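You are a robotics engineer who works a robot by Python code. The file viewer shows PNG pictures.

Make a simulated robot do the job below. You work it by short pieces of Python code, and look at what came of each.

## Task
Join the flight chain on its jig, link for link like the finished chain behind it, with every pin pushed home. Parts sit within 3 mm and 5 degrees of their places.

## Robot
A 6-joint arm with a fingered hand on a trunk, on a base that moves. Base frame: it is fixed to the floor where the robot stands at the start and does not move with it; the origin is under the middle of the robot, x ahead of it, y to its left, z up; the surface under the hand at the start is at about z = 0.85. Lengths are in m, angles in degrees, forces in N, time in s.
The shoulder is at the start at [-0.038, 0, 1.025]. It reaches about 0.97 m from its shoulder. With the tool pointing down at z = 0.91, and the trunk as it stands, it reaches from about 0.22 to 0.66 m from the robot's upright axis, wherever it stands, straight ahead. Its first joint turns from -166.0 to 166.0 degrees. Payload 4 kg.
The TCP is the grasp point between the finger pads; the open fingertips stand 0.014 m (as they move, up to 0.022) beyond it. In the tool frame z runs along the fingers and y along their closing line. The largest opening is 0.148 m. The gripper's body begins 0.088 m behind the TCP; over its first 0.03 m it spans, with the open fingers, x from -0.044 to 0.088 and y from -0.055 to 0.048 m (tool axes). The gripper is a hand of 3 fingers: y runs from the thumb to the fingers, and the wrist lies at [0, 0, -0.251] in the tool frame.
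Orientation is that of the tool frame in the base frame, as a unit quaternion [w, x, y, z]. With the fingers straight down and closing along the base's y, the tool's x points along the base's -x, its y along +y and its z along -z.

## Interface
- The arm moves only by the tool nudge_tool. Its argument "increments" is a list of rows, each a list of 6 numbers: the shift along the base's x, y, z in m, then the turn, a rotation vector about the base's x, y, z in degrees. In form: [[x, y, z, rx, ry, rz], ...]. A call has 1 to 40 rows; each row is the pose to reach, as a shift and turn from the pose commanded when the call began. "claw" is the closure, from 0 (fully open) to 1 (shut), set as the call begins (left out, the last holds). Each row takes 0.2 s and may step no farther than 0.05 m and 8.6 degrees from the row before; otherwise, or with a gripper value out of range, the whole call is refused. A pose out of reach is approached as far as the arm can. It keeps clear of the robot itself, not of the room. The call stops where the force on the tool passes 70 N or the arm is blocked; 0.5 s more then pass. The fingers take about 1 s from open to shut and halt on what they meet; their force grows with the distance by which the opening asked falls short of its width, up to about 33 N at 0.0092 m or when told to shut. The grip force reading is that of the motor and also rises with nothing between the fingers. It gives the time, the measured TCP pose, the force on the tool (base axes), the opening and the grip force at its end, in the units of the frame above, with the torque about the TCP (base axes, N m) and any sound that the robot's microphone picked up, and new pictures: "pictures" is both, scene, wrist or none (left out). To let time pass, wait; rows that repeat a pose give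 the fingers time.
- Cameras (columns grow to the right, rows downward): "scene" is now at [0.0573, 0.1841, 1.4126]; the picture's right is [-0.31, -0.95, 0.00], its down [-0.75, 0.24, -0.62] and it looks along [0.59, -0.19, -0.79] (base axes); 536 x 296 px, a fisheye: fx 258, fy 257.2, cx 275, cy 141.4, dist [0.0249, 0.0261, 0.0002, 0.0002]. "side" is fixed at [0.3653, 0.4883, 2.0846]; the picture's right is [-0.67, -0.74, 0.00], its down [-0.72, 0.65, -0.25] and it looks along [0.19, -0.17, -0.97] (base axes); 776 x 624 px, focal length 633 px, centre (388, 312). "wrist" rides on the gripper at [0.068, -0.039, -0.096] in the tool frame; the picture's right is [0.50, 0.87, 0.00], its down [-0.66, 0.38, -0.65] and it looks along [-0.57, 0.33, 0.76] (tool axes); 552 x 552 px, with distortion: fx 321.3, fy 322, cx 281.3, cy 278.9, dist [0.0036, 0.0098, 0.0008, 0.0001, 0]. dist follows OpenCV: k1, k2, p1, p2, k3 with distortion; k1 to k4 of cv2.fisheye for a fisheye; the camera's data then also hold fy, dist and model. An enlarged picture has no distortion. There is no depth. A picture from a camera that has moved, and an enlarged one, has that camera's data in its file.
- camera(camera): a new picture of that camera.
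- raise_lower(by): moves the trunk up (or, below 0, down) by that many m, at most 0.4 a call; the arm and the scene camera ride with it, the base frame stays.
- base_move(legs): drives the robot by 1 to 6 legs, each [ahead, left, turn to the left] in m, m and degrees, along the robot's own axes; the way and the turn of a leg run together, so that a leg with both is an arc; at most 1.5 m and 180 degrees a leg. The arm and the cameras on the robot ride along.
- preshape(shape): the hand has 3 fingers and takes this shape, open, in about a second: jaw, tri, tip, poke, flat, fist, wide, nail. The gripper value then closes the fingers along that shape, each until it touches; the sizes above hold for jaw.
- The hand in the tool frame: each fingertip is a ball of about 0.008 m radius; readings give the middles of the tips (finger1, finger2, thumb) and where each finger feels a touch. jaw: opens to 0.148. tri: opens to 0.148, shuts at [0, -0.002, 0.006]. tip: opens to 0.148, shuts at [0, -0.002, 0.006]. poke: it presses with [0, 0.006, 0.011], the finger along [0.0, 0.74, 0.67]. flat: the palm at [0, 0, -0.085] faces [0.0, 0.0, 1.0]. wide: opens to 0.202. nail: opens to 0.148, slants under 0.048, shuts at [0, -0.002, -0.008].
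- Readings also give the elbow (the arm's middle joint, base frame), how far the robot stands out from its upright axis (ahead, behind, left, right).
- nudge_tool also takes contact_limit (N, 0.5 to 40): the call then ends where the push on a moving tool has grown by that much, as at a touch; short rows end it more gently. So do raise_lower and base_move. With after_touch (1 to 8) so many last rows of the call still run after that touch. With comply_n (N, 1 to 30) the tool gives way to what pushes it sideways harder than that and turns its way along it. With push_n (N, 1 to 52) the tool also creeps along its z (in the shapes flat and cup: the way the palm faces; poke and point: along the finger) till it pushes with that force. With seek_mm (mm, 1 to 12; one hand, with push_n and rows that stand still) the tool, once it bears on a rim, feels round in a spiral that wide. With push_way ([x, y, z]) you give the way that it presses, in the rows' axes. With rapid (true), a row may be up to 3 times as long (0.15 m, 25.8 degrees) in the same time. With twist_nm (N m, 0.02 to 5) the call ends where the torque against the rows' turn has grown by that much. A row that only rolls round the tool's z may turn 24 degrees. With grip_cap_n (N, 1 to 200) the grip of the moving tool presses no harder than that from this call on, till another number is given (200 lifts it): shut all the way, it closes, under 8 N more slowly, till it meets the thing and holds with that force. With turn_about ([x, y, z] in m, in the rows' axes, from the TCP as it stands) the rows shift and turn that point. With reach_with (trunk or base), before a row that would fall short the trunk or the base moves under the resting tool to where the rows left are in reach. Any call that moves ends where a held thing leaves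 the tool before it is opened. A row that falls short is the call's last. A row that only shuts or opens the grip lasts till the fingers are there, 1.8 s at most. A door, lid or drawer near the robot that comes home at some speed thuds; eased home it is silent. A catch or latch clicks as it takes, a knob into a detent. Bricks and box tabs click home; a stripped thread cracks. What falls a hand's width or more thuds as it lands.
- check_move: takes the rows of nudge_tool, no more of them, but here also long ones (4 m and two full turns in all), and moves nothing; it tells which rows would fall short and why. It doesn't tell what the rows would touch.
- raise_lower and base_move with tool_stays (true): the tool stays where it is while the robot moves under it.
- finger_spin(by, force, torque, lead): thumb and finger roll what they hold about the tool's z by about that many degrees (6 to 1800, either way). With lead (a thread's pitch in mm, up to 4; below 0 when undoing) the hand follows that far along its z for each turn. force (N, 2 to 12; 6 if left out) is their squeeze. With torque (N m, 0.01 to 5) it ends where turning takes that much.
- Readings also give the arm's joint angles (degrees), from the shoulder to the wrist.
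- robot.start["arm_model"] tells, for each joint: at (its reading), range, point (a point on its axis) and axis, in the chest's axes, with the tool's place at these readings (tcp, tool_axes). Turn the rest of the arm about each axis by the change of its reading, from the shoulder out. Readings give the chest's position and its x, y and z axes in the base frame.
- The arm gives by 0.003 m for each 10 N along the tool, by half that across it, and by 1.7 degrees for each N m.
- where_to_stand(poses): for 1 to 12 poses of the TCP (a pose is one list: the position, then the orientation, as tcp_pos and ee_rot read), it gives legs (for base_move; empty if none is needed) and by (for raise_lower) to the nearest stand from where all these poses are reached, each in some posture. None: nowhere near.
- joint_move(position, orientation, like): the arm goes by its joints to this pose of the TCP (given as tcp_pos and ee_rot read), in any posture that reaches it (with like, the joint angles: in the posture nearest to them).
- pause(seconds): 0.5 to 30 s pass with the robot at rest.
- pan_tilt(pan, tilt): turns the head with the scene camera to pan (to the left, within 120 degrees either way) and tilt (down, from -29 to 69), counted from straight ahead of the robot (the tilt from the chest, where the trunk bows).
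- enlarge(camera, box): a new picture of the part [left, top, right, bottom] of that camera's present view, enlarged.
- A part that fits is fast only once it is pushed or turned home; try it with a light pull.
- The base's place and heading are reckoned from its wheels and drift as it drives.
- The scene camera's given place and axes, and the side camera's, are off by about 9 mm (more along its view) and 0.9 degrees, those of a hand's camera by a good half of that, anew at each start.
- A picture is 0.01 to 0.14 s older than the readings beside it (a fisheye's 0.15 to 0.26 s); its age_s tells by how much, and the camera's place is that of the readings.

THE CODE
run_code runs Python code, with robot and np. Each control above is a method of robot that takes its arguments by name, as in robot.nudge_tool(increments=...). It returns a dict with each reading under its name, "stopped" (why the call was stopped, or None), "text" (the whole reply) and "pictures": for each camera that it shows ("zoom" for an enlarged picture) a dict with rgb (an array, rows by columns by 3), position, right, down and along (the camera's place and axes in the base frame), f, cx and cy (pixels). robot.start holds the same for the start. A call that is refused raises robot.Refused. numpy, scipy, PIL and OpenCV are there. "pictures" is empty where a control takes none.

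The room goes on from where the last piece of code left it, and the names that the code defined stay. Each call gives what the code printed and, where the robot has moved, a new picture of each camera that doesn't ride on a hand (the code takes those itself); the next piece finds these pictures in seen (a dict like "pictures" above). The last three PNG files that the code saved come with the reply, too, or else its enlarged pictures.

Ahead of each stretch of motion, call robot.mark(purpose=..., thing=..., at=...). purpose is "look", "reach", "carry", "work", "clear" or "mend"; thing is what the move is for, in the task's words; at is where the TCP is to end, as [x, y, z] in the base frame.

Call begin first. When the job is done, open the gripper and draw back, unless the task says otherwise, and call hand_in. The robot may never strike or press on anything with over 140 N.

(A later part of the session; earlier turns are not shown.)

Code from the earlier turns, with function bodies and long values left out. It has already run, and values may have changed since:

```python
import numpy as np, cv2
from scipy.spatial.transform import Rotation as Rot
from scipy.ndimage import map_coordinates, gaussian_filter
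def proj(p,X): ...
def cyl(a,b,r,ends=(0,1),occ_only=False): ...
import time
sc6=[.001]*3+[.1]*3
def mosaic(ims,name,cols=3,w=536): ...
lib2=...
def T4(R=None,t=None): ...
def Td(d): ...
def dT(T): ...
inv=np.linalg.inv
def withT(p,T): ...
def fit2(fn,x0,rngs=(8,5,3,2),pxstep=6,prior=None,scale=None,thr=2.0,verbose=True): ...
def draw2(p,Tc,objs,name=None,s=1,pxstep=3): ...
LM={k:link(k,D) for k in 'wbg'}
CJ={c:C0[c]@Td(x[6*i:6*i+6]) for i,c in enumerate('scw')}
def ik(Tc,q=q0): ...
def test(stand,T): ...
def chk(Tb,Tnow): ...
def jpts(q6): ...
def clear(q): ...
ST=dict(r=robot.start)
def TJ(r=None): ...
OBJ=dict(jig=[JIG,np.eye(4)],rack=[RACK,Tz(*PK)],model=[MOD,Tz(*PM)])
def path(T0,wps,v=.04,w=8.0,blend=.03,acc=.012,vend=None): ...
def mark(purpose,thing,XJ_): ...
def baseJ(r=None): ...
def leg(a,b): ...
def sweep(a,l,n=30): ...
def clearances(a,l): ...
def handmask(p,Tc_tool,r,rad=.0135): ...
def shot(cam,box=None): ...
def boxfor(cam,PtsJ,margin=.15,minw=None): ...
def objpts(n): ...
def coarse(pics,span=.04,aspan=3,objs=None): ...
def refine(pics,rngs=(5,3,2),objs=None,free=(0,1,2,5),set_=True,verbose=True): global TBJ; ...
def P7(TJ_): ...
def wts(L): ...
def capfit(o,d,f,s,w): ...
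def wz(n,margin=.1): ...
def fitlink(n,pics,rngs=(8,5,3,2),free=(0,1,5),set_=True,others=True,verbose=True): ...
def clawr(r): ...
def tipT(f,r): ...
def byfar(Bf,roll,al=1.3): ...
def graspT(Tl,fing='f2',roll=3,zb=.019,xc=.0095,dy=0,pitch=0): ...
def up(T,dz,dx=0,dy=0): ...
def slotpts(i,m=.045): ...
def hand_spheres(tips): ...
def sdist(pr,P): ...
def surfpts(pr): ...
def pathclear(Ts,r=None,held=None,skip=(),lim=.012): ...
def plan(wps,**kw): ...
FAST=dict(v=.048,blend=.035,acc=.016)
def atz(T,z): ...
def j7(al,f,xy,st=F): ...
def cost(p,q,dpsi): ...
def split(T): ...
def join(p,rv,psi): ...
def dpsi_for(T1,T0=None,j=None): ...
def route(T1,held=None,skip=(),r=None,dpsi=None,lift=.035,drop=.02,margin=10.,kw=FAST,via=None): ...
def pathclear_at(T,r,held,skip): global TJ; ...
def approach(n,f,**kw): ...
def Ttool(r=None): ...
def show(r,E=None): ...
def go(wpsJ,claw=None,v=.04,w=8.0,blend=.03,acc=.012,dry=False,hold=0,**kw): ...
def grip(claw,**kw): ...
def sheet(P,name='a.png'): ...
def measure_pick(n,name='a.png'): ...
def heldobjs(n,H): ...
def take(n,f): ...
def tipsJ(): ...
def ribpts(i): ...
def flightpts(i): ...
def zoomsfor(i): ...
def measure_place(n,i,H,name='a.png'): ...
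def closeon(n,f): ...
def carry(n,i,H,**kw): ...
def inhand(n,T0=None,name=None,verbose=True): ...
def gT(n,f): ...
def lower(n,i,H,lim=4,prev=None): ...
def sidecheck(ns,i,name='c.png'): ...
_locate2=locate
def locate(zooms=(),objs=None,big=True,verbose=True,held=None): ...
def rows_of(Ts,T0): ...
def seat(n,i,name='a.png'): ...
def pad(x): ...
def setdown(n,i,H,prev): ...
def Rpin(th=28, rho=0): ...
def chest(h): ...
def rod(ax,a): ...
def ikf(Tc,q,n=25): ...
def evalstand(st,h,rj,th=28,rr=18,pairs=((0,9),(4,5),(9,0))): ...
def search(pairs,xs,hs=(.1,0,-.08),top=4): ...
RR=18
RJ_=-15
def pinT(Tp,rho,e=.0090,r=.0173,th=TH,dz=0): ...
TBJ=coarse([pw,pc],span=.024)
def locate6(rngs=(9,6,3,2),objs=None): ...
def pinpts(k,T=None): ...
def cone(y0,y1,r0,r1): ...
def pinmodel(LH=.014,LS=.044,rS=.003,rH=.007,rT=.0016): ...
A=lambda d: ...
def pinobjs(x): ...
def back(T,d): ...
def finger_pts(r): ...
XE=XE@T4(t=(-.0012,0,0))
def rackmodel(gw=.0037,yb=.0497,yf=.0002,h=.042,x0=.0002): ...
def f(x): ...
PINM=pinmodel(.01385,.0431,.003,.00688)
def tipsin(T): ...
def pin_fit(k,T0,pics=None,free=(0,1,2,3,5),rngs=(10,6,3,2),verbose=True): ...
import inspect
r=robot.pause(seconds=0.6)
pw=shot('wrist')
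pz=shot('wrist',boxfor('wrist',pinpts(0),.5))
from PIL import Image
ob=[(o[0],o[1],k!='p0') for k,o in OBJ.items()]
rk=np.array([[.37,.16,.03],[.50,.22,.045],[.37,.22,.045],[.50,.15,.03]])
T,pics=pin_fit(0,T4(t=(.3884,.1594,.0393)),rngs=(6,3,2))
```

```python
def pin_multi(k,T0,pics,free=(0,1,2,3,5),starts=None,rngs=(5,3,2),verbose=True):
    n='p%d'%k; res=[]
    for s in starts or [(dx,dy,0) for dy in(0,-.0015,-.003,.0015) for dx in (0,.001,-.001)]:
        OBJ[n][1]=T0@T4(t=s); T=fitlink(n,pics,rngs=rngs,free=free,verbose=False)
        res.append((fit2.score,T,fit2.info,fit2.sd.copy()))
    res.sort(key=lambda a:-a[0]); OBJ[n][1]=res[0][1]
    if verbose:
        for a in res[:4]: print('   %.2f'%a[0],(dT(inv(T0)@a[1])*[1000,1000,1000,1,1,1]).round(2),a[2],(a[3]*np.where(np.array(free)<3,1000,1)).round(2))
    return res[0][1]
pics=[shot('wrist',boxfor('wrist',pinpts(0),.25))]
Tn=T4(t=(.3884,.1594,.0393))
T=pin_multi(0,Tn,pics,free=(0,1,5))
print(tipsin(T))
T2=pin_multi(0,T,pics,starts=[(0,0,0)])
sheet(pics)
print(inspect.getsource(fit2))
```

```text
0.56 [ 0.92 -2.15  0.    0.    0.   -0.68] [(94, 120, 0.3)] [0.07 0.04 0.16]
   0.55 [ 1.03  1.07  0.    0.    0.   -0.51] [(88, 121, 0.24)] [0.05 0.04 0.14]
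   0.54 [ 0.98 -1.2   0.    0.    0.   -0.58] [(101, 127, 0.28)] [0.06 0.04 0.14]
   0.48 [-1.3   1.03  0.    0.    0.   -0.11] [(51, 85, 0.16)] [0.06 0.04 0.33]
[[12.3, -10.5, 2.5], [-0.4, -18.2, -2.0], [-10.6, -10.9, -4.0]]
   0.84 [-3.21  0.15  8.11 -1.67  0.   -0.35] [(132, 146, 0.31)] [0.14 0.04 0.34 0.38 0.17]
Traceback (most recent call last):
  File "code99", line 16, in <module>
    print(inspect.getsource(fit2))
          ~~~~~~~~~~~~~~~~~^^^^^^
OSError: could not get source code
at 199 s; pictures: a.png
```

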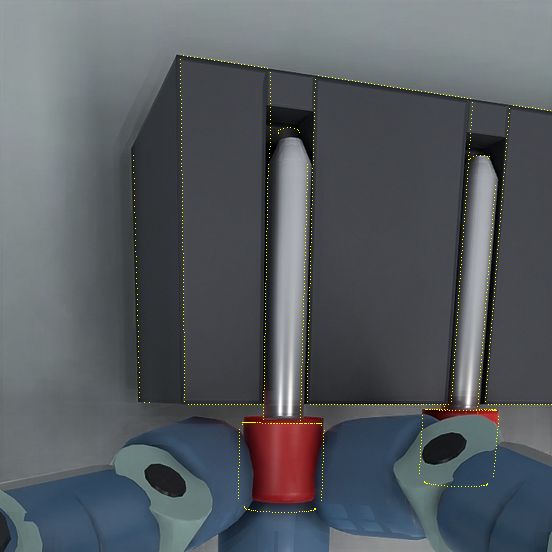

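```python
OBJ['p0'][1]=T
pics=[shot('wrist',boxfor('wrist',pinpts(0),.1))]
T=pin_multi(0,T,pics,free=(0,1,5),starts=[(0,0,0),(0,.0004,0)],rngs=(3,2))
draw2(pics[0],inv(TBJ)@pics[0]['Tb'],list(OBJ.values()),'a.png',2)
print((T[:3,3]*1000).round(2))
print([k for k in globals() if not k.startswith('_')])
```

```text
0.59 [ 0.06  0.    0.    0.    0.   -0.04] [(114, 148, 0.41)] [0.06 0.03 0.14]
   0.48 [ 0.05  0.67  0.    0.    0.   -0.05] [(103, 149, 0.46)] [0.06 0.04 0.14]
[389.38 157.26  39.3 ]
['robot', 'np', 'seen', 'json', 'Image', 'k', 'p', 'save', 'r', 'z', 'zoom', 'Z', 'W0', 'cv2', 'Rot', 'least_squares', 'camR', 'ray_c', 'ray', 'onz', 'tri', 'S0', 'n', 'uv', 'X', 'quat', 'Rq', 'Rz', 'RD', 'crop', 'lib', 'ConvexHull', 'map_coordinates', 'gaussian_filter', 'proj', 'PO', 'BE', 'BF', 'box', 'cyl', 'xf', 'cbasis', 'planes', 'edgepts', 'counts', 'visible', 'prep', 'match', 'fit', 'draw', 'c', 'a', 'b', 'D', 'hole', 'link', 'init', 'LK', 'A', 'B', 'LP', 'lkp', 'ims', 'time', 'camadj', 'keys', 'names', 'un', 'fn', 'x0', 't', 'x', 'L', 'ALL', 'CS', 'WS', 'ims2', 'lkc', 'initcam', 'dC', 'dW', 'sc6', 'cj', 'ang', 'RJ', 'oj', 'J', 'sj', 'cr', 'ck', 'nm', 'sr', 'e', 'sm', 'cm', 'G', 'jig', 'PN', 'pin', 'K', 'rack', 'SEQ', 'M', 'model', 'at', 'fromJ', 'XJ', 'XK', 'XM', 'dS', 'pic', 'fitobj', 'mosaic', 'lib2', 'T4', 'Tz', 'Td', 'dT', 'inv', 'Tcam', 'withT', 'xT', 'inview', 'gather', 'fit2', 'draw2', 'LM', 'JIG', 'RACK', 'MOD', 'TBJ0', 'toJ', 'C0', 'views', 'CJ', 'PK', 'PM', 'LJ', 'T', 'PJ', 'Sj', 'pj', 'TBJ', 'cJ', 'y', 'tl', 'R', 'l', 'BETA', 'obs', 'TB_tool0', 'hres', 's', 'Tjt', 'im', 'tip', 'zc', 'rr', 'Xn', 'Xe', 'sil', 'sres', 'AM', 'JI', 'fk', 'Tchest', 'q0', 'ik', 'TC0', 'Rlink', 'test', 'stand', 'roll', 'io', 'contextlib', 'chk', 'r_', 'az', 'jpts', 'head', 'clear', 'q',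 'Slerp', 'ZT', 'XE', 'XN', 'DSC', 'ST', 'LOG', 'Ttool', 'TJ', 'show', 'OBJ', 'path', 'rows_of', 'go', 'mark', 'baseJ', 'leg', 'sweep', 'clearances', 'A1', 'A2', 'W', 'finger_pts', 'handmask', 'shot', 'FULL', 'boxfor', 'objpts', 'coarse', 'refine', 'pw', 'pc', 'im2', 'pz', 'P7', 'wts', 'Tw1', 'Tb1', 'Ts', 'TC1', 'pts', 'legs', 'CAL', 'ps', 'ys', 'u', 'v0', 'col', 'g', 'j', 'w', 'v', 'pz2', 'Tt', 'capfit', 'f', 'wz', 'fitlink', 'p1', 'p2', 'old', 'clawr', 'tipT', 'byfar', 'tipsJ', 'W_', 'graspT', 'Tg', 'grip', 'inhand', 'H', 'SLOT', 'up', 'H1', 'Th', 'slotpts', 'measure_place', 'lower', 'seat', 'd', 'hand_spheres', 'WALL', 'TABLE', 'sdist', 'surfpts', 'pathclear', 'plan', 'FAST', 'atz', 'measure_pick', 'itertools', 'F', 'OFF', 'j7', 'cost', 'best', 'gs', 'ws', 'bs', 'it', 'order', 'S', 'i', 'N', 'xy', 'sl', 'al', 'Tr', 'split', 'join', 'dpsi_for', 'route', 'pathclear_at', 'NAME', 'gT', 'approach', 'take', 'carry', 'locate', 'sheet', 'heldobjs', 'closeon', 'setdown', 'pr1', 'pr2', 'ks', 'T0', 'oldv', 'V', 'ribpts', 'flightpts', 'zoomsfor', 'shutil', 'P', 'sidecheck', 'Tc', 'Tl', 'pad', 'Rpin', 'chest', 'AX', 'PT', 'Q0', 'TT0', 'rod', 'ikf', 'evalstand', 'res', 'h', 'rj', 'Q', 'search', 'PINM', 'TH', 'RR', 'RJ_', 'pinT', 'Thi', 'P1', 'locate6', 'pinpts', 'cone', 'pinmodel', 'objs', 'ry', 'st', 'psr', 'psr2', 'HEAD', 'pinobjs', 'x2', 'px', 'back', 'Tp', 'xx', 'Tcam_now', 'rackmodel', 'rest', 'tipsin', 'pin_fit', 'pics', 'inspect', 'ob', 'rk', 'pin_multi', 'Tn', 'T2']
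at 199 s; pictures: a.png
```

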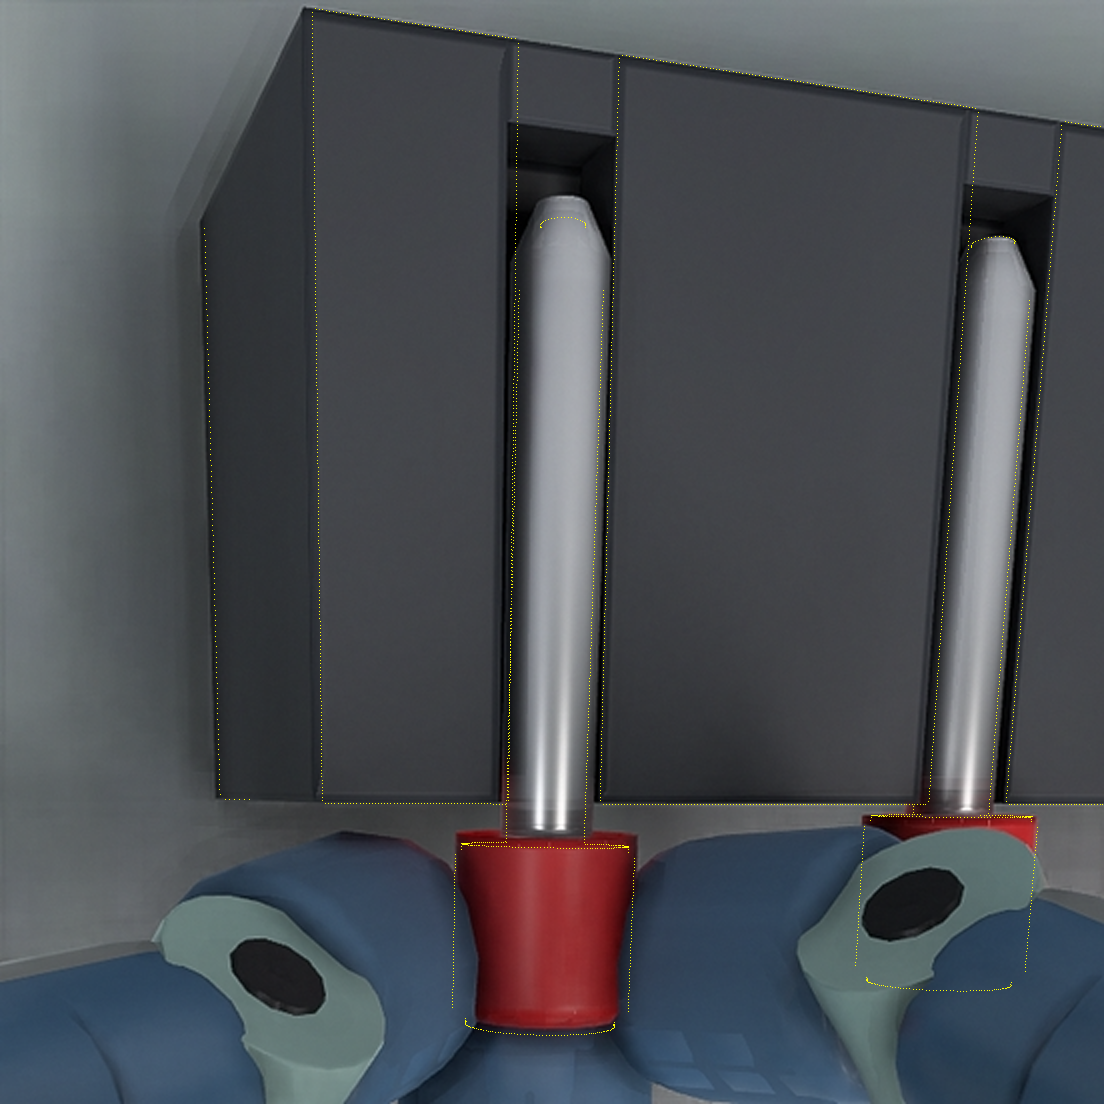

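```python
pp=pinpts(0)
pc=shot('scene',boxfor('scene',pp,.5,minw=49)); ps=shot('side',boxfor('side',pp,.5))
mosaic([pc['rgb'],ps['rgb']] if False else [Image.fromarray(pc['rgb']),Image.fromarray(ps['rgb'])],'b.png',cols=2,w=700) if False else None
Image.fromarray(pc['rgb']).resize((pc['rgb'].shape[1]*2,pc['rgb'].shape[0]*2),Image.LANCZOS).save('a.png')
Image.fromarray(ps['rgb']).save('b.png')
draw2(pc,inv(TBJ)@pc['Tb'],list(OBJ.values()),'c.png',2)
print(pc['rgb'].shape)
```

```text
(536, 536, 3)
at 199 s; pictures: a.png, b.png, c.png
```

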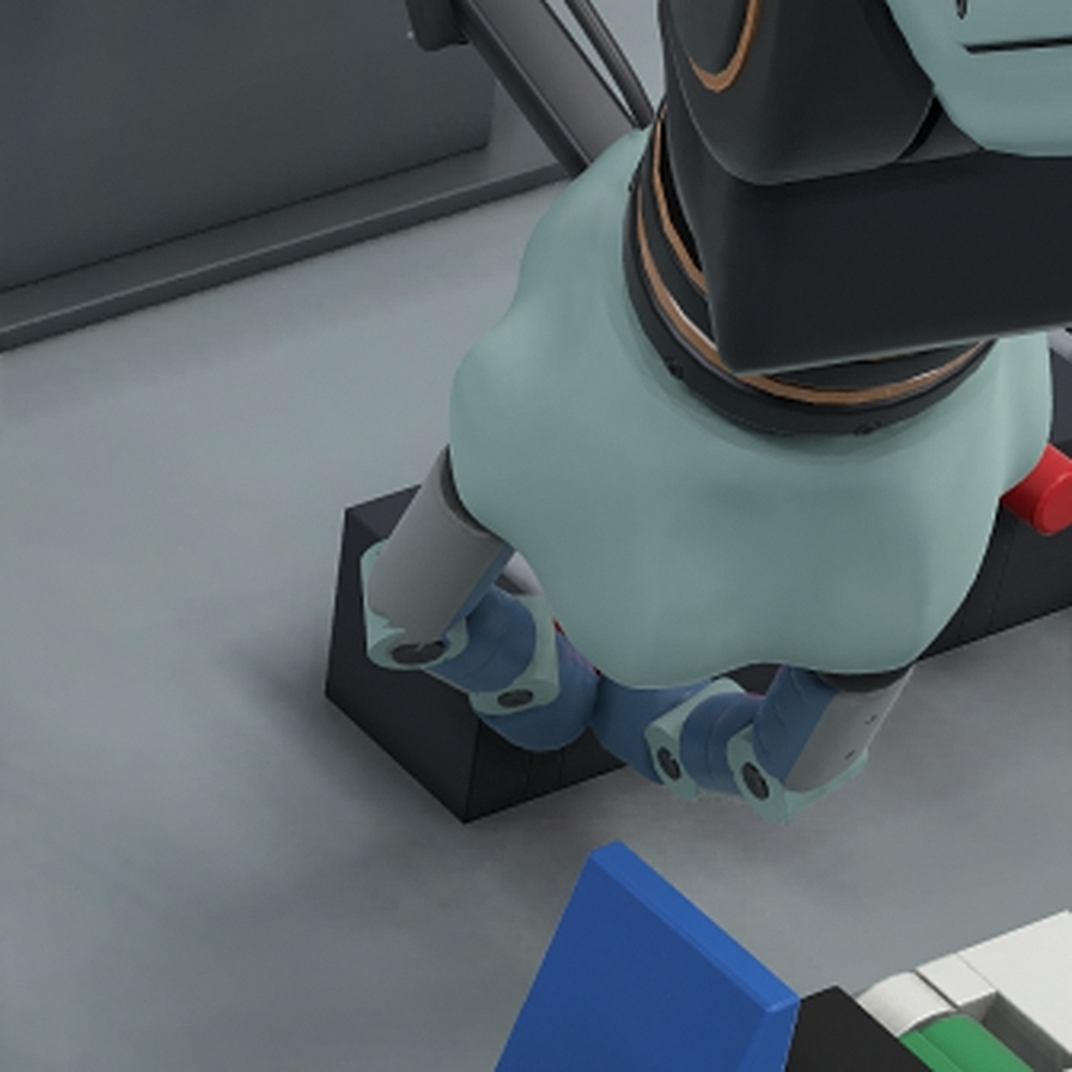

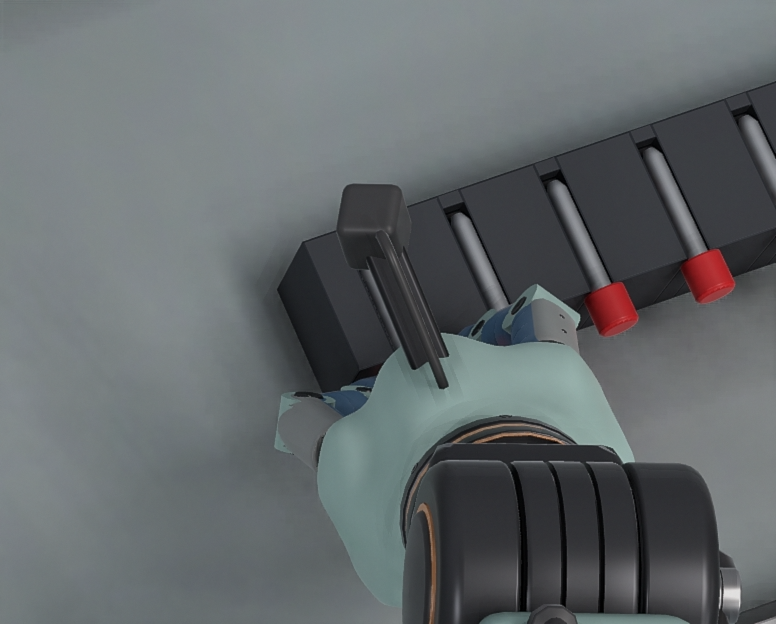

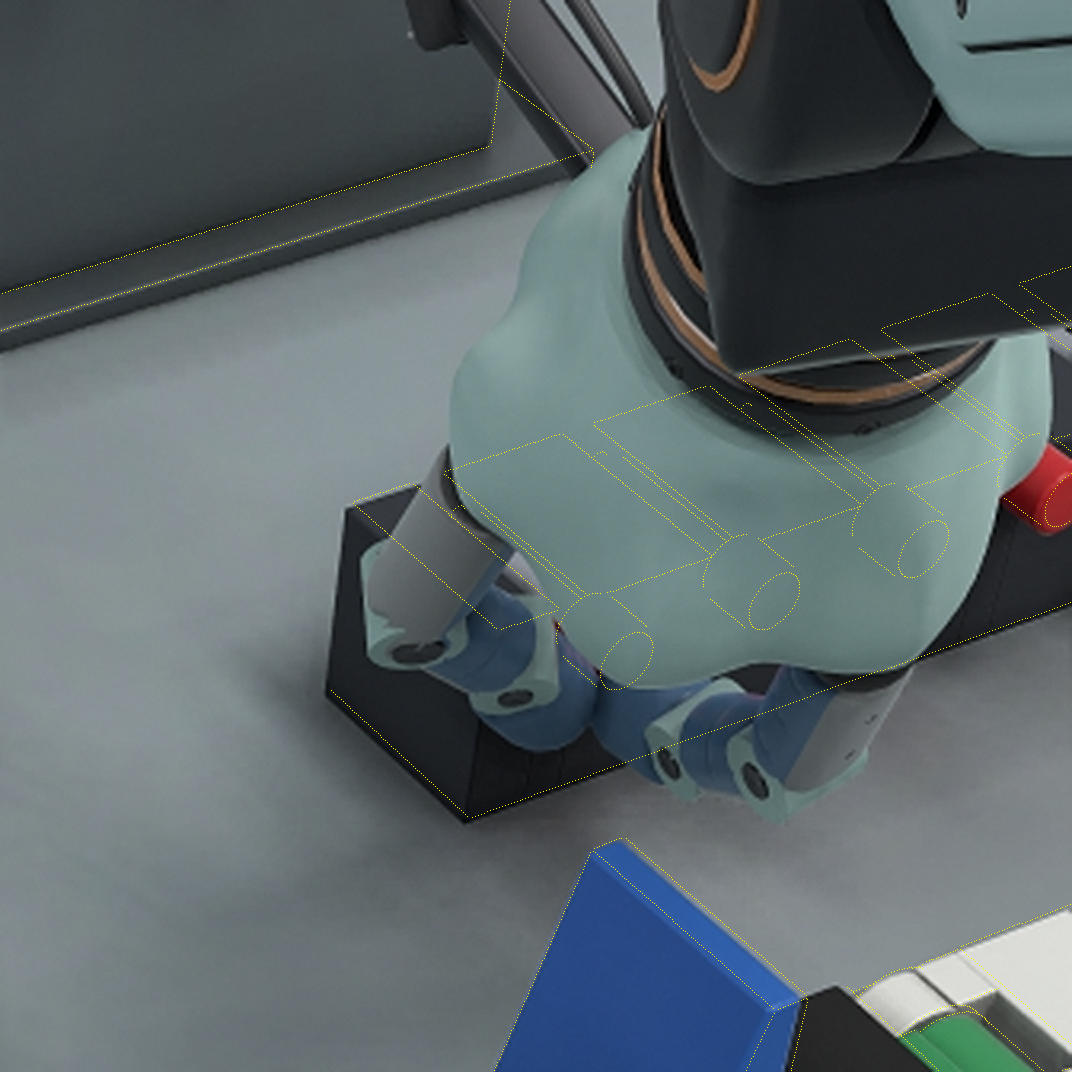

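```python
T=OBJ['p0'][1]
pa=shot('wrist',boxfor('wrist',[T[:3,3]+[0,.034,0]],minw=92)); pb=shot('wrist',boxfor('wrist',[T[:3,3]+[0,.004,0]],minw=92))
Image.fromarray(np.hstack([pa['rgb'],pb['rgb']])).save('a.png')
def profile(p,T,y,half=.006,n=121,Tc=None):
    Tc=inv(TBJ)@p['Tb'] if Tc is None else Tc
    c=T[:3,3]+T[:3,1]*y; v=c-Tc[:3,3]; s=np.cross(T[:3,1],-v); s/=np.linalg.norm(s)
    u=np.linspace(-half,half,n); out=0
    for dy in np.linspace(-.0008,.0008,9):
        uv=proj(withT(p,Tc),c+T[:3,1]*dy+u[:,None]*s)
        out=out+np.stack([map_coordinates(p['rgb'][...,ch].astype(float),[uv[:,1]-.0,uv[:,0]-.0],order=1) for ch in range(3)],1)
    return u,out/9
import matplotlib
```

```text
Traceback (most recent call last):
  File "code102", line 12, in <module>
    import matplotlib
ModuleNotFoundError: No module named 'matplotlib'
at 199 s; pictures: a.png
```

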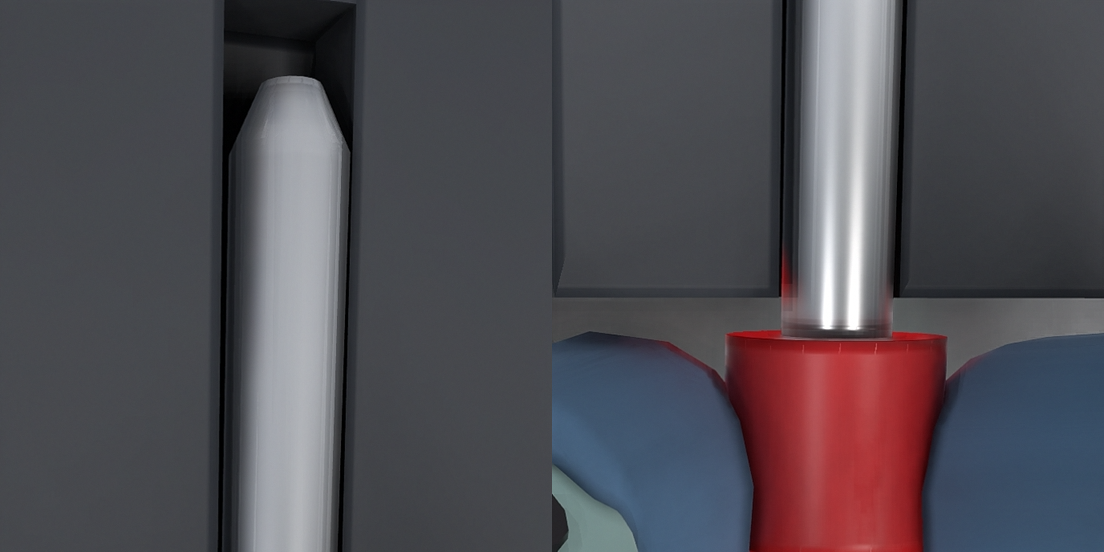

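```python
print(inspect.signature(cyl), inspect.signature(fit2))
def pinm2(L=.0435,Lh=.014,rs=.0035,rh=.007,Lc=.0042,rt=.0018,ch=.0007):
    C=lambda a,b,r,ends:{'k':'c','V':np.array([[0,a,0],[0,b,0.]]),'r':r,'ends':ends,'occ':False}
    return [C(-Lh+ch,-ch,rh,()),C(-Lh,-Lh+.0002,rh-ch,(0,)),C(-.0002,0,rh-.0003,(1,)),C(0,L-Lc,rs,()),C(L-.0002,L,rt,(1,))]
T0=T4(t=(.3894,.1582,.0393))@T4(Rot.from_euler('z',-.7,degrees=True).as_matrix())
pm=shot('wrist',boxfor('wrist',pinpts(0),.1)); pd_=shot('wrist',boxfor('wrist',[T0[:3,3]+[0,-.007,0]],minw=92))
PS=[pa,pb,pd_,pm]
rest=[(o[0],o[1],False) for k,o in OBJ.items() if k!='p0']
x=fit2(lambda x:[(p,inv(TBJ)@p['Tb'],[(pinm2(L=.0435+x[6],Lh=.014+x[7],rs=.0035+x[8]),T0@Td(np.r_[x[:4],0,x[5]]))]+rest) for p in PS],np.zeros(9),rngs=(8,5,3),pxstep=4,scale=np.r_[sc6,.001,.001,.001],prior=lambda x:np.r_[x[4]],verbose=True)
print((x*[1000,1000,1000,1,1,1,1000,1000,1000]).round(2),(fit2.sd*[1000,1000,1000,1,1,1,1000,1000,1000]).round(2))
Tf=T0@Td(np.r_[x[:4],0,x[5]]); mdl=pinm2(L=.0435+x[6],Lh=.014+x[7],rs=.0035+x[8])
mosaic([draw2(q,inv(TBJ)@q['Tb'],[(mdl,Tf)]) for q in PS],'a.png',cols=2,w=552)
```

```text
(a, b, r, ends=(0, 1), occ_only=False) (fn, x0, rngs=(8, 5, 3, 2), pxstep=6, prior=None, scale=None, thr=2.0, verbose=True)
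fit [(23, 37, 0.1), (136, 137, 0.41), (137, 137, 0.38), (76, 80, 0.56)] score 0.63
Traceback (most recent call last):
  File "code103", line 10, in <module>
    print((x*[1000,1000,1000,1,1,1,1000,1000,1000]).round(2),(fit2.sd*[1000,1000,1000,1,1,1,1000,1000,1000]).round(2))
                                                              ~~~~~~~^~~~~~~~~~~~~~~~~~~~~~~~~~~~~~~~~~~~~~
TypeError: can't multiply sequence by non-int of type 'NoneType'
at 199 s; pictures: 609_zoom.png, 610_zoom.png
```

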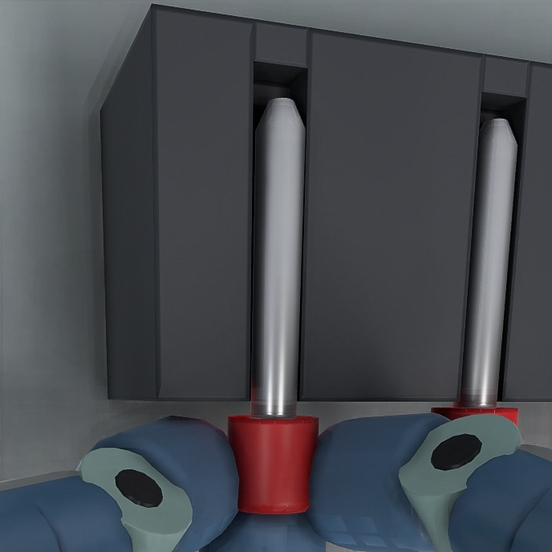

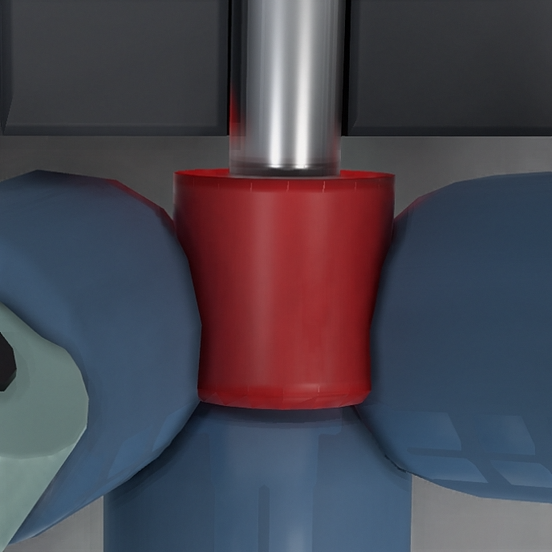

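```python
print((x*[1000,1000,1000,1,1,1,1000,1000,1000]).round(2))
Tf=T0@Td(np.r_[x[:4],0,x[5]]); mdl=pinm2(L=.0435+x[6],Lh=.014+x[7],rs=.0035+x[8])
mosaic([draw2(q,inv(TBJ)@q['Tb'],[(mdl,Tf)]) for q in PS],'a.png',cols=2,w=552)
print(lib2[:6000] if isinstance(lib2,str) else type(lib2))
```

```text
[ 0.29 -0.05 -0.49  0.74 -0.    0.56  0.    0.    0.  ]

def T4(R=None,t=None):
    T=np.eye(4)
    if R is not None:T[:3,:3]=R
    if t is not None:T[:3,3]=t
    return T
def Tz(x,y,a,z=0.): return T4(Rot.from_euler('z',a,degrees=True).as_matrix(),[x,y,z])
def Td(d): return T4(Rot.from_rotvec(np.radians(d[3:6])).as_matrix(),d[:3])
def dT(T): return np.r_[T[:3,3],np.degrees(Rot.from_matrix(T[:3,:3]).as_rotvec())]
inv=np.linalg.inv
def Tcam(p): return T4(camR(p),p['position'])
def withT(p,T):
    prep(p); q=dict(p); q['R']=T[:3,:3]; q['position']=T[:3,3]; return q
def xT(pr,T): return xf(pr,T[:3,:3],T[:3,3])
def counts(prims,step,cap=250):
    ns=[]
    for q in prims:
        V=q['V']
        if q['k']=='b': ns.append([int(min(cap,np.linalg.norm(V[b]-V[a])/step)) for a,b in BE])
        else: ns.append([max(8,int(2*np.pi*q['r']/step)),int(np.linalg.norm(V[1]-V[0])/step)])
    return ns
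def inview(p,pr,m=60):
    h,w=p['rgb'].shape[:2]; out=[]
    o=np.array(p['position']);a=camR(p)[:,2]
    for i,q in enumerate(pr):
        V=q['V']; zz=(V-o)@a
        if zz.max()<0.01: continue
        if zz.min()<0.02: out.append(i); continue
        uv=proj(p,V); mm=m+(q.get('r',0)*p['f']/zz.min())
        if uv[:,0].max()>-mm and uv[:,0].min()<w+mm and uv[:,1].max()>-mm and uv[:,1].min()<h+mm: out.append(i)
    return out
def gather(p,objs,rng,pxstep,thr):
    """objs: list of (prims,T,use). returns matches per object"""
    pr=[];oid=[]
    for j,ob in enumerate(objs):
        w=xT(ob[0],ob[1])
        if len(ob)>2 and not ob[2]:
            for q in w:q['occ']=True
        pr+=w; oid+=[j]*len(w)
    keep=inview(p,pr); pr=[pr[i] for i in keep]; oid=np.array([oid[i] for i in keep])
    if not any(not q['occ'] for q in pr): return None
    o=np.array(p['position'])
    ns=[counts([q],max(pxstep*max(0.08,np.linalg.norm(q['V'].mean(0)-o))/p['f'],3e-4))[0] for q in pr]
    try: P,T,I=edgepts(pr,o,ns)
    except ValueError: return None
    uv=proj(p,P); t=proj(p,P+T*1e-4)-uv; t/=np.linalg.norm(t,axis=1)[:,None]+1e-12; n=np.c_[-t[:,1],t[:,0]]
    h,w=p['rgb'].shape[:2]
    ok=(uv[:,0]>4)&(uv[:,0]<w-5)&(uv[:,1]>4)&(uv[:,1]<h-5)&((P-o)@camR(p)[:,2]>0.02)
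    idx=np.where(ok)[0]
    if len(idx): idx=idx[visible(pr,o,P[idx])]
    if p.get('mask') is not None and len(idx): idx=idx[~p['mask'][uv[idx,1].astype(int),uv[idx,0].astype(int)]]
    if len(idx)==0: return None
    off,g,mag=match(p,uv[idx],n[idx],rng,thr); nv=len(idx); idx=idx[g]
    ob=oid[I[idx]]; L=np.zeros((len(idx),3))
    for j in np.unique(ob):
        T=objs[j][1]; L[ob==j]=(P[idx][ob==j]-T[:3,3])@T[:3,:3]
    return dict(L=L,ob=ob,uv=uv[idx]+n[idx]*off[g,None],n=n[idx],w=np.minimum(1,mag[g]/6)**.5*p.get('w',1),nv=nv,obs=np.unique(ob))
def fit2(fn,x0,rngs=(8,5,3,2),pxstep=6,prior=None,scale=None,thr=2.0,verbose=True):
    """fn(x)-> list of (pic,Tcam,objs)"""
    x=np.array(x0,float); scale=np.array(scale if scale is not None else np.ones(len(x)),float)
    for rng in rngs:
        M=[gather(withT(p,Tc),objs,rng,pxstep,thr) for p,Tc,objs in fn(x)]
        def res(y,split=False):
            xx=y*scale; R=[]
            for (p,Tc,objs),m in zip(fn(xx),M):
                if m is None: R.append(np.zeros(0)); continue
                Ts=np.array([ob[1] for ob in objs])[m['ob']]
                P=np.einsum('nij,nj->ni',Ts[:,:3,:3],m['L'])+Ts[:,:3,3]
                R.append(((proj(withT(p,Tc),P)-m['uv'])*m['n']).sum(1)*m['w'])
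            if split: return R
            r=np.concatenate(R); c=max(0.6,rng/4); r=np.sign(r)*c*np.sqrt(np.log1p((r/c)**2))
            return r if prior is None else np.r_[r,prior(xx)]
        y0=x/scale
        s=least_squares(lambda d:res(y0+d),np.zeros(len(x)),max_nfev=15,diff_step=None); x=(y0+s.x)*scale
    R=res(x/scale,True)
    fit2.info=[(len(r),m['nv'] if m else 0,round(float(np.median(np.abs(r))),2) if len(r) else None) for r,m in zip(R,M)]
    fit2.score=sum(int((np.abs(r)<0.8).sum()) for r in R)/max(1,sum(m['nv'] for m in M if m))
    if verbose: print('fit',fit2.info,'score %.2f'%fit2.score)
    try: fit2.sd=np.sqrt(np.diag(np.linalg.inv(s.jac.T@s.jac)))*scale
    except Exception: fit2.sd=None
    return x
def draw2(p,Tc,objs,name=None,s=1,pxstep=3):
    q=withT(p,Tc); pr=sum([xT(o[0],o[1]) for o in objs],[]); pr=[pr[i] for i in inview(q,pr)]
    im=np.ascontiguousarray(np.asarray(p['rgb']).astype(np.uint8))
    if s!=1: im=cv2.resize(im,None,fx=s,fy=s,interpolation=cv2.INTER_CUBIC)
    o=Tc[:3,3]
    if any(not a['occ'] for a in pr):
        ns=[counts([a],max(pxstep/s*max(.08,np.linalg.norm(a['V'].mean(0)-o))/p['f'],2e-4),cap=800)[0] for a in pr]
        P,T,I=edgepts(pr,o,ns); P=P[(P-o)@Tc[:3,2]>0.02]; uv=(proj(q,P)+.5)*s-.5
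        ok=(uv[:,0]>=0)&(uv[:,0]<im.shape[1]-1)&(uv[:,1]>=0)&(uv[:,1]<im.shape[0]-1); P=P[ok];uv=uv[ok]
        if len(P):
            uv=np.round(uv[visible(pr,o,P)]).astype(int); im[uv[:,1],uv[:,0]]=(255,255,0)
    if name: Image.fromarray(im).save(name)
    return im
at 199 s; pictures: a.png
```

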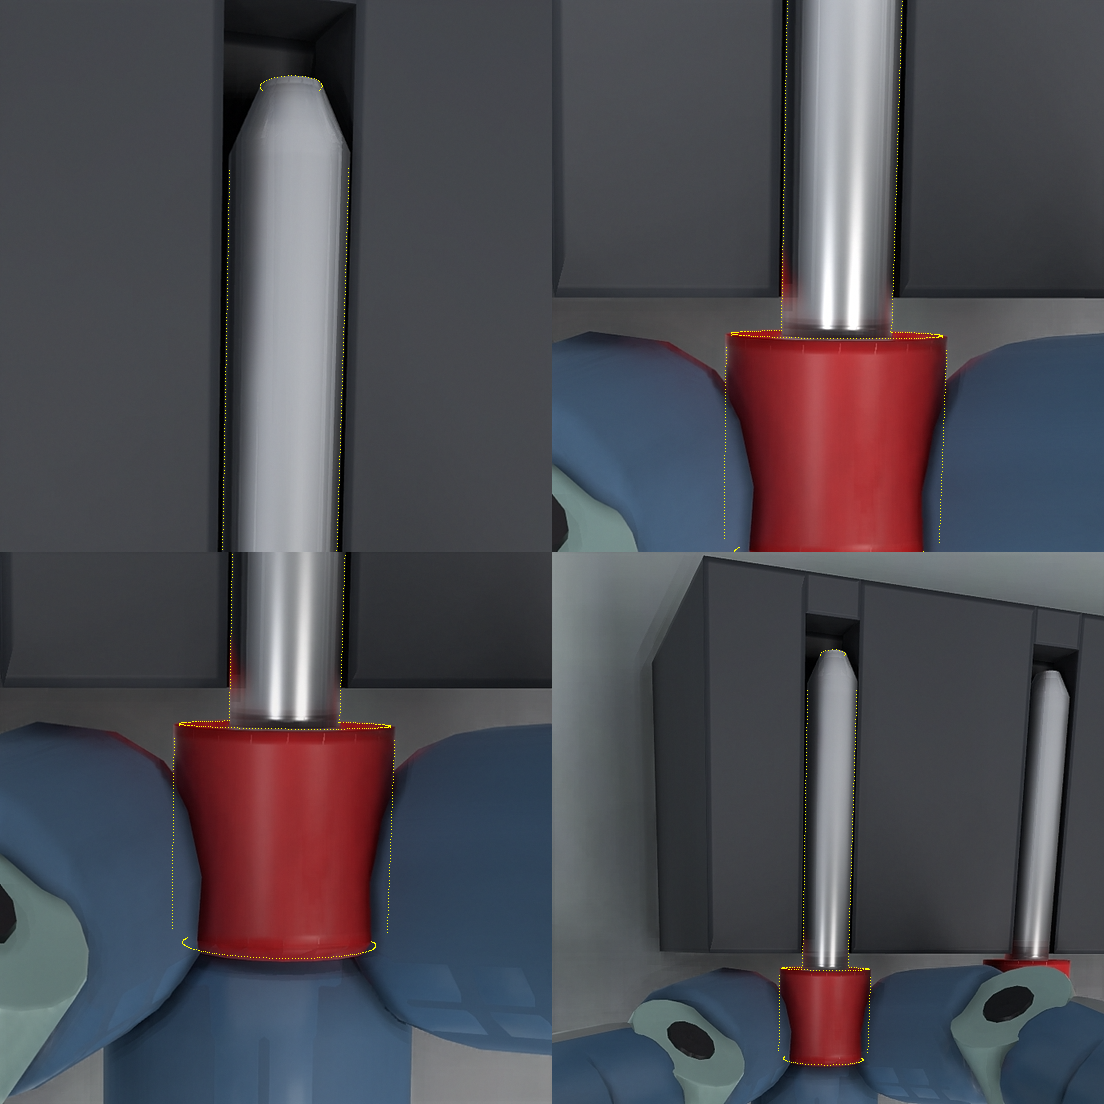

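```python
PINM=pinm2()
for k in range(10): OBJ['p%d'%k][0]=PINM
OBJ['p0'][1]=Tf
H=inv(TJ())@Tf; print(tipsin(Tf), (dT(H)*[1000,1000,1000,1,1,1]).round(2))
LP_=.0435
def Ry(a): return Rot.from_euler('y',a,degrees=True).as_matrix()
def holeT(i,depth,rho=RJ_,rr=RR,dx=0,dz=0):
    """pin frame with its tip 'depth' behind the links' front face"""
    return T4(Ry(rr-rho),(.05*i+dx,-.022-LP_+depth,.052+dz))
for n in ['w1','b1','g3','w3','g2','b3','g4','w2','g1','b2']:
    T=OBJ[n][1]; print(n,(T[:3,3]*1000).round(1),Rot.from_matrix(T[:3,:3]).as_euler('xyz',degrees=True).round(2))
print(FAST)
print(LM.keys() if hasattr(LM,'keys') else type(LM))
for q in OBJ['w1'][0]: print(q['k'],(q['V'].min(0)*1000).round(1),(q['V'].max(0)*1000).round(1),q.get('r'))
for q in OBJ['jig'][0]: print(q['k'],(q['V'].min(0)*1000).round(1),(q['V'].max(0)*1000).round(1),q.get('r'))
```

```text
[[11.8, -11.5, 3.2], [-0.9, -19.1, -1.3], [-11.1, -11.7, -3.3]] [ 14.52  -6.71   9.89 135.73  86.    40.96]
w1 [24.9 -0.2 40. ] [ 0.    0.   -0.49]
b1 [75.   0.2 40. ] [0.   0.   0.58]
g3 [124.9  -0.4  40. ] [0.   0.   0.24]
w3 [174.8  -0.4  40. ] [0.   0.   0.01]
g2 [225.3  -0.3  40. ] [ 0.   0.  -0.8]
b3 [275.6  -0.3  40. ] [0.   0.   0.89]
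g4 [325.3  -0.6  40. ] [ 0.    0.   -0.75]
w2 [375.3  -0.3  40. ] [ 0.    0.   -0.29]
g1 [425.5  -0.1  40. ] [0.  0.  0.2]
b2 [476.4  -0.1  40. ] [ 0.    0.   -0.14]
{'v': 0.048, 'blend': 0.035, 'acc': 0.016}
dict_keys(['w', 'b', 'g'])
b [-12. -22.   0.] [12. 22. 24.] None
c [-25. -22.  12.] [-25.  -10.8  12. ] 0.012
b [-19.  -22.    0.5] [-12.  -10.8  23.5] None
c [-25.  -22.1  12. ] [-25. -22.  12.] 0.0036
c [-25.  -10.7  12. ] [-25.  -10.6  12. ] 0.0036
c [-25.   10.8  12. ] [-25.  22.  12.] 0.012
b [-19.   10.8   0.5] [-12.   22.   23.5] None
c [-25.   10.7  12. ] [-25.   10.8  12. ] 0.0036
c [-25.   22.1  12. ] [-25.   22.2  12. ] 0.0036
c [25.  -9.5 12. ] [25.   9.5 12. ] 0.012
b [12.  -9.5  0.5] [19.   9.5 23.5] None
c [25.  -9.6 12. ] [25.  -9.5 12. ] 0.0036
c [25.   9.6 12. ] [25.   9.7 12. ] 0.0036
b [-60. -35.   0.] [540.  45.   5.] None
b [-40.  -21.8   5. ] [520.  31.  40.] None
b [-40.  23.  40.] [520.   31.   53.2] None
b [-37. -22.  40.] [-13.  22.  64.] None
c [ 0.  -9.5 52. ] [ 0.   9.5 52. ] 0.012
b [-13.   -9.5  40. ] [-6.   9.5 63.5] None
c [ 0.  -9.7 52. ] [ 0.  -9.6 52. ] 0.0036
b [20.4 -8.  40. ] [29.6  8.  49.6] None
b [70.4 -8.  40. ] [79.6  8.  49.6] None
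b [120.4  -8.   40. ] [129.6   8.   49.6] None
b [170.4  -8.   40. ] [179.6   8.   49.6] None
b [220.4  -8.   40. ] [229.6   8.   49.6] None
b [270.4  -8.   40. ] [279.6   8.   49.6] None
b [320.4  -8.   40. ] [329.6   8.   49.6] None
b [370.4  -8.   40. ] [379.6   8.   49.6] None
b [420.4  -8.   40. ] [429.6   8.   49.6] None
b [470.4  -8.   40. ] [479.6   8.   49.6] None
at 199 s; pictures: none, as the robot has not moved
```

```python
T1=holeT(0,-.008)@inv(H)
print((T1[:3,3]*1000).round(1))
held=(PINM,H)
print(pathclear_at(T1,None,held,('p0',)), pathclear_at(holeT(0,LP_)@inv(H),None,None,('p0',)))
W=route(T1,held=held,skip=('p0',),lift=.03,drop=.02)
for w_ in W: print((w_[:3,3]*1000).round(0))
go(W,dry=True,**FAST)
T0_=Ttool()
print(robot.check_move(increments=rows_of([TBJ@T for T in W]+[TBJ@holeT(0,LP_+.004)@inv(H)],T0_))['text'])
```

```text
[ -0.9 -92.2  53.9]
{'jig': (11.8, 0.0, 108), 'w1': (8.0, 0.0, 114)} {'jig': (0.4, 0.0, 65), 'w1': (0.2, 0.0, 21), 'b1': (2.5, 0.0, 15)}
   route z 0.134 1 turn -8 {'jig': (11.8, 0.99, 108), 'rack': (2.2, 0.0, 90), 'w1': (8.0, 0.99, 114), 'b1': (10.8, 0.65, 65), 'p1': (7.5, 0.0, 21)}
[388. 139. 134.]
[323. 101. 134.]
[258.  62. 134.]
[194.  24. 134.]
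[129. -15. 134.]
[ 64. -54. 134.]
[ -1. -92. 134.]
[ -1. -92.  54.]
16 every row is in reach
every row is in reach
fingertips at the last pose, as now bent (base frame): [[0.487, 0.354, 0.9], [0.484, 0.369, 0.903], [0.495, 0.376, 0.906]]
at 199 s; pictures: scene, side
```

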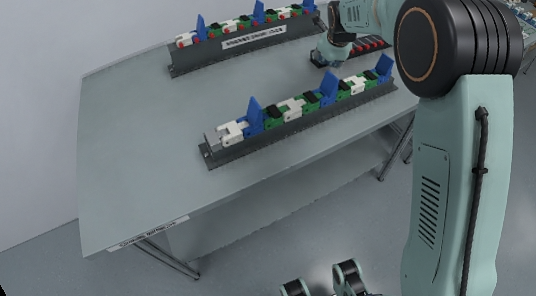

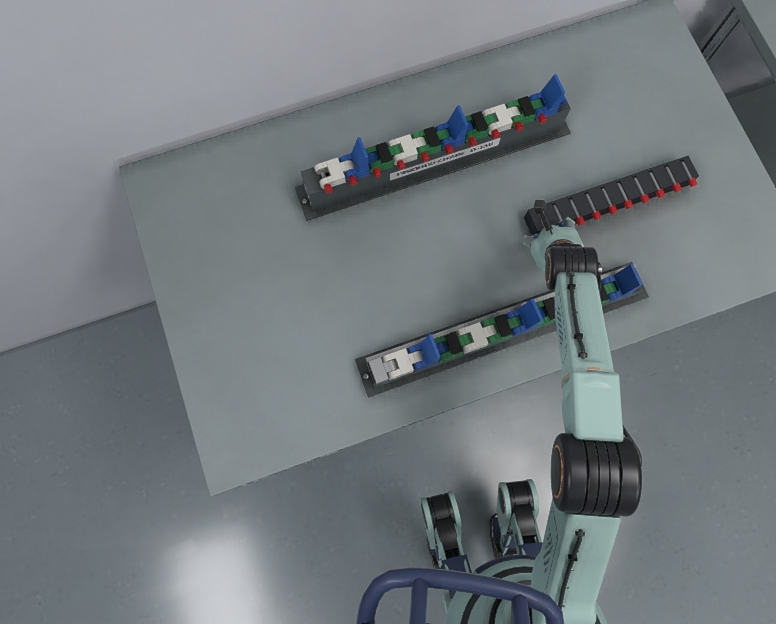

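```python
mark('carry','pin 1 to the anchor joint of the chain',T1[:3,3])
r=go(W,**FAST)
print(r['fingertips'],r['touch'])
OBJ['p0'][1]=TJ()@H
P=locate((),held=('p0',H))
OBJ['p0'][1]=TJ()@H
print((OBJ['p0'][1][:3,3]*1000).round(1))
sheet([shot('wrist'),shot('wrist',boxfor('wrist',pinpts(0),.6))])
```

```text
t 202.4 stop:  | read [ -2.1 -91.1  55.1] F_J [-0.9 -0.2 -0.5] w 0.0103 gf 14.6 r [14.8  1.5 11.7] q [-21, -16, 0, 135, 14, 20, 121] {}
[[0.0123, 0.0082, 0.0052], [-0.0013, 0.0008, 0.0021], [-0.0002, -0.0117, 0.0044]] [[0.0092, 0.0044, 0.005], [0.0045, -0.0018, 0.0056], [0.0018, -0.0084, 0.0052]]
   starts [(0.691, [-0.5, -0.6, 2.2]), (0.676, [-0.5, -0.5, 2.1]), (0.616, [-0.7, -0.5, 2.1]), (0.381, [2.3, 1.2, -2.3]), (0.367, [-0.6, 0.6, 2.1]), (0.23, [-1.8, -1.2, -3.7])]
   located: shift [-0.43 -0.61  2.27] score 0.70 [(299, 319, 0.51)]
[ -0.5 -74.1  54.3]
at 202 s; pictures: scene, side, a.png
```

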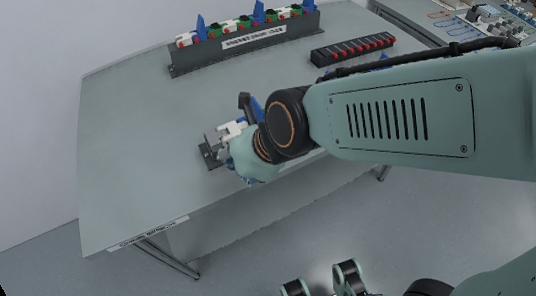

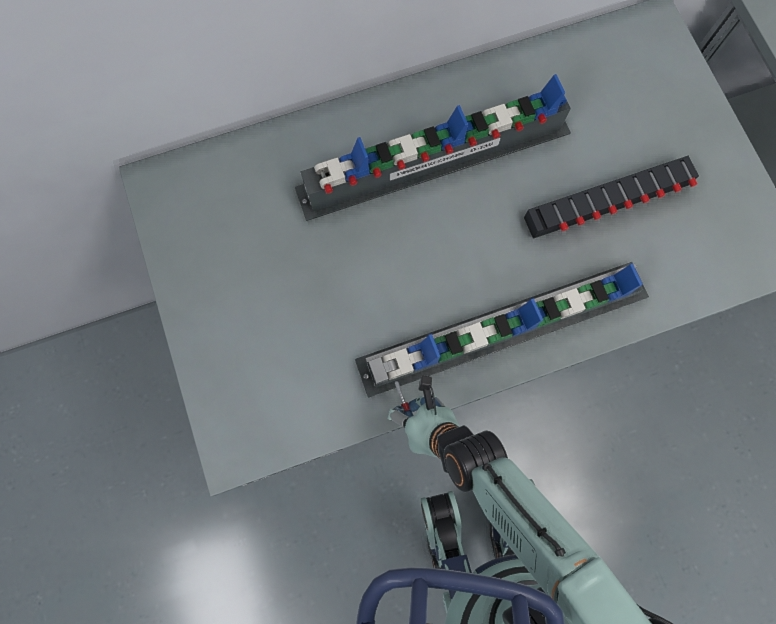

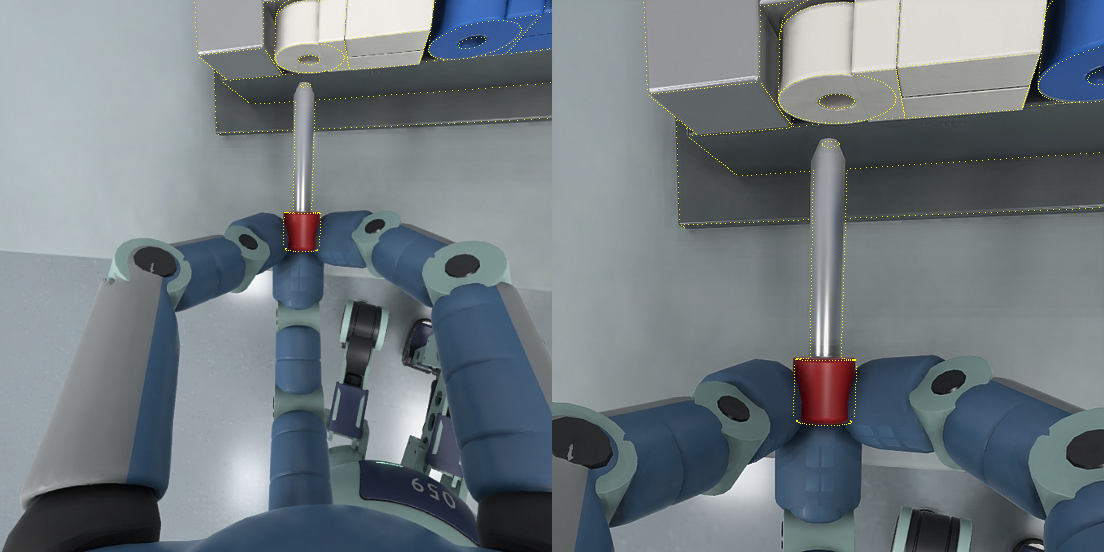

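```python
LINKS=['w1','b1','g3','w3','g2','b3','g4','w2','g1','b2']
def holepos(i): T=OBJ[LINKS[i]][1]; return T[:3,3]+T[:3,:3]@[-.025,-.022,.012]
def pin_measure(k,i,H,side=True,name='a.png',freeH=True,verbose=True,link=True):
    """tool pose, pin in hand and the link's place from wrist and side pictures"""
    n='p%d'%k; ln=LINKS[i]; T0=TJ(); c=T4(t=T0[:3,3]); Tp=T0@H; L0=OBJ[ln][1].copy()
    tipJ=Tp[:3,3]+Tp[:3,1]*LP_; hp=holepos(i)
    pics=[shot('wrist'),shot('wrist',boxfor('wrist',[tipJ-[0,.008,0],hp+[.012,0,.012],hp+[-.012,0,-.012],hp+[0,.008,.012]],.05)),shot('wrist',boxfor('wrist',[Tp[:3,3]+[0,-.014,0],Tp[:3,3]+[0,.022,0]],.05))]
    if side: pics.append(shot('side',boxfor('side',[Tp[:3,3],hp+[0,.04,0]],.1)))
    def un(x):
        Tt=c@Td(x[:6])@inv(c)@T0; Hh=H@Td(np.r_[x[6:10],0,x[10]]); Ll=L0@Td(np.r_[x[13:15],0,0,0,x[15]])
        return Tt,Hh,Ll
    def fn(x):
        Tt,Hh,Ll=un(x); ob=[(o[0],Ll if kk==ln else o[1]) for kk,o in OBJ.items() if kk!=n]+[(PINM,Tt@Hh)]
        return [(p,Tt@XE if p['cam']=='wrist' else CJ['s']@Td(np.r_[x[11:13],0,0,0,0]),ob) for p in pics]
    sH=1 if freeH else .02
    pri=lambda x:np.r_[x[:3]/.003,x[3:5]/.08,x[5]/.2,x[6:9]/(.0006*sH),x[9]/(.7*sH),x[10]/(1.*sH),x[11:13]/.001,x[13:15]/(.0002 if link else 1e-5),x[15]/(.3 if link else .01)]
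    x=fit2(fn,np.zeros(16),rngs=(8,5,3,2),pxstep=5,scale=np.r_[sc6,.001,.001,.001,1,1,.001,.001,.001,.001,1],prior=pri,verbose=False)
    Tt,Hh,Ll=un(x); ST['E']=TBJ@Tt; OBJ[ln][1]=Ll; Tp=Tt@Hh; OBJ[n][1]=Tp; tipJ=Tp[:3,3]+Tp[:3,1]*LP_
    if verbose:
        m=np.r_[1e3,1e3,1e3,1,1,1,1e3,1e3,1e3,1,1,1e3,1e3,1e3,1e3,1]
        print('   tool',(x*m)[:6].round(2),'pin',(x*m)[6:11].round(2),'side',(x*m)[11:13].round(2),'link',(x*m)[13:].round(2),'score %.2f'%fit2.score,fit2.info)
        print('   tip-hole',((tipJ-holepos(i))*1000).round(2),'axis yaw,pitch',np.degrees([-Tp[0,1],Tp[2,1]]).round(2),'hole',(holepos(i)*1000).round(1))
    if name: mosaic([draw2(p,Tc,ob) for p,Tc,ob in fn(x)],name,cols=2,w=552)
    return Hh
t0=time.time()
H2=pin_measure(0,0,H); print(time.time()-t0)
print((CJ['s'][:3,3]).round(3))
```

```text
tool [-0.28  0.13 -0.91  0.18 -0.12 -0.  ] pin [-1.02  0.29  1.76 -1.8  -0.41] side [0.09 0.08] link [-0.27 -0.16  0.2 ] score 0.65 [(352, 381, 0.34), (460, 609, 0.33), (237, 243, 0.54), (1664, 1763, 0.54)]
   tip-hole [-0.95 -7.97  2.32] axis yaw,pitch [ 1.   -1.52] hole [ -0.5 -22.2  52. ]
5.266853332519531
[-0.07  -0.175  1.238]
at 202 s; pictures: a.png
```

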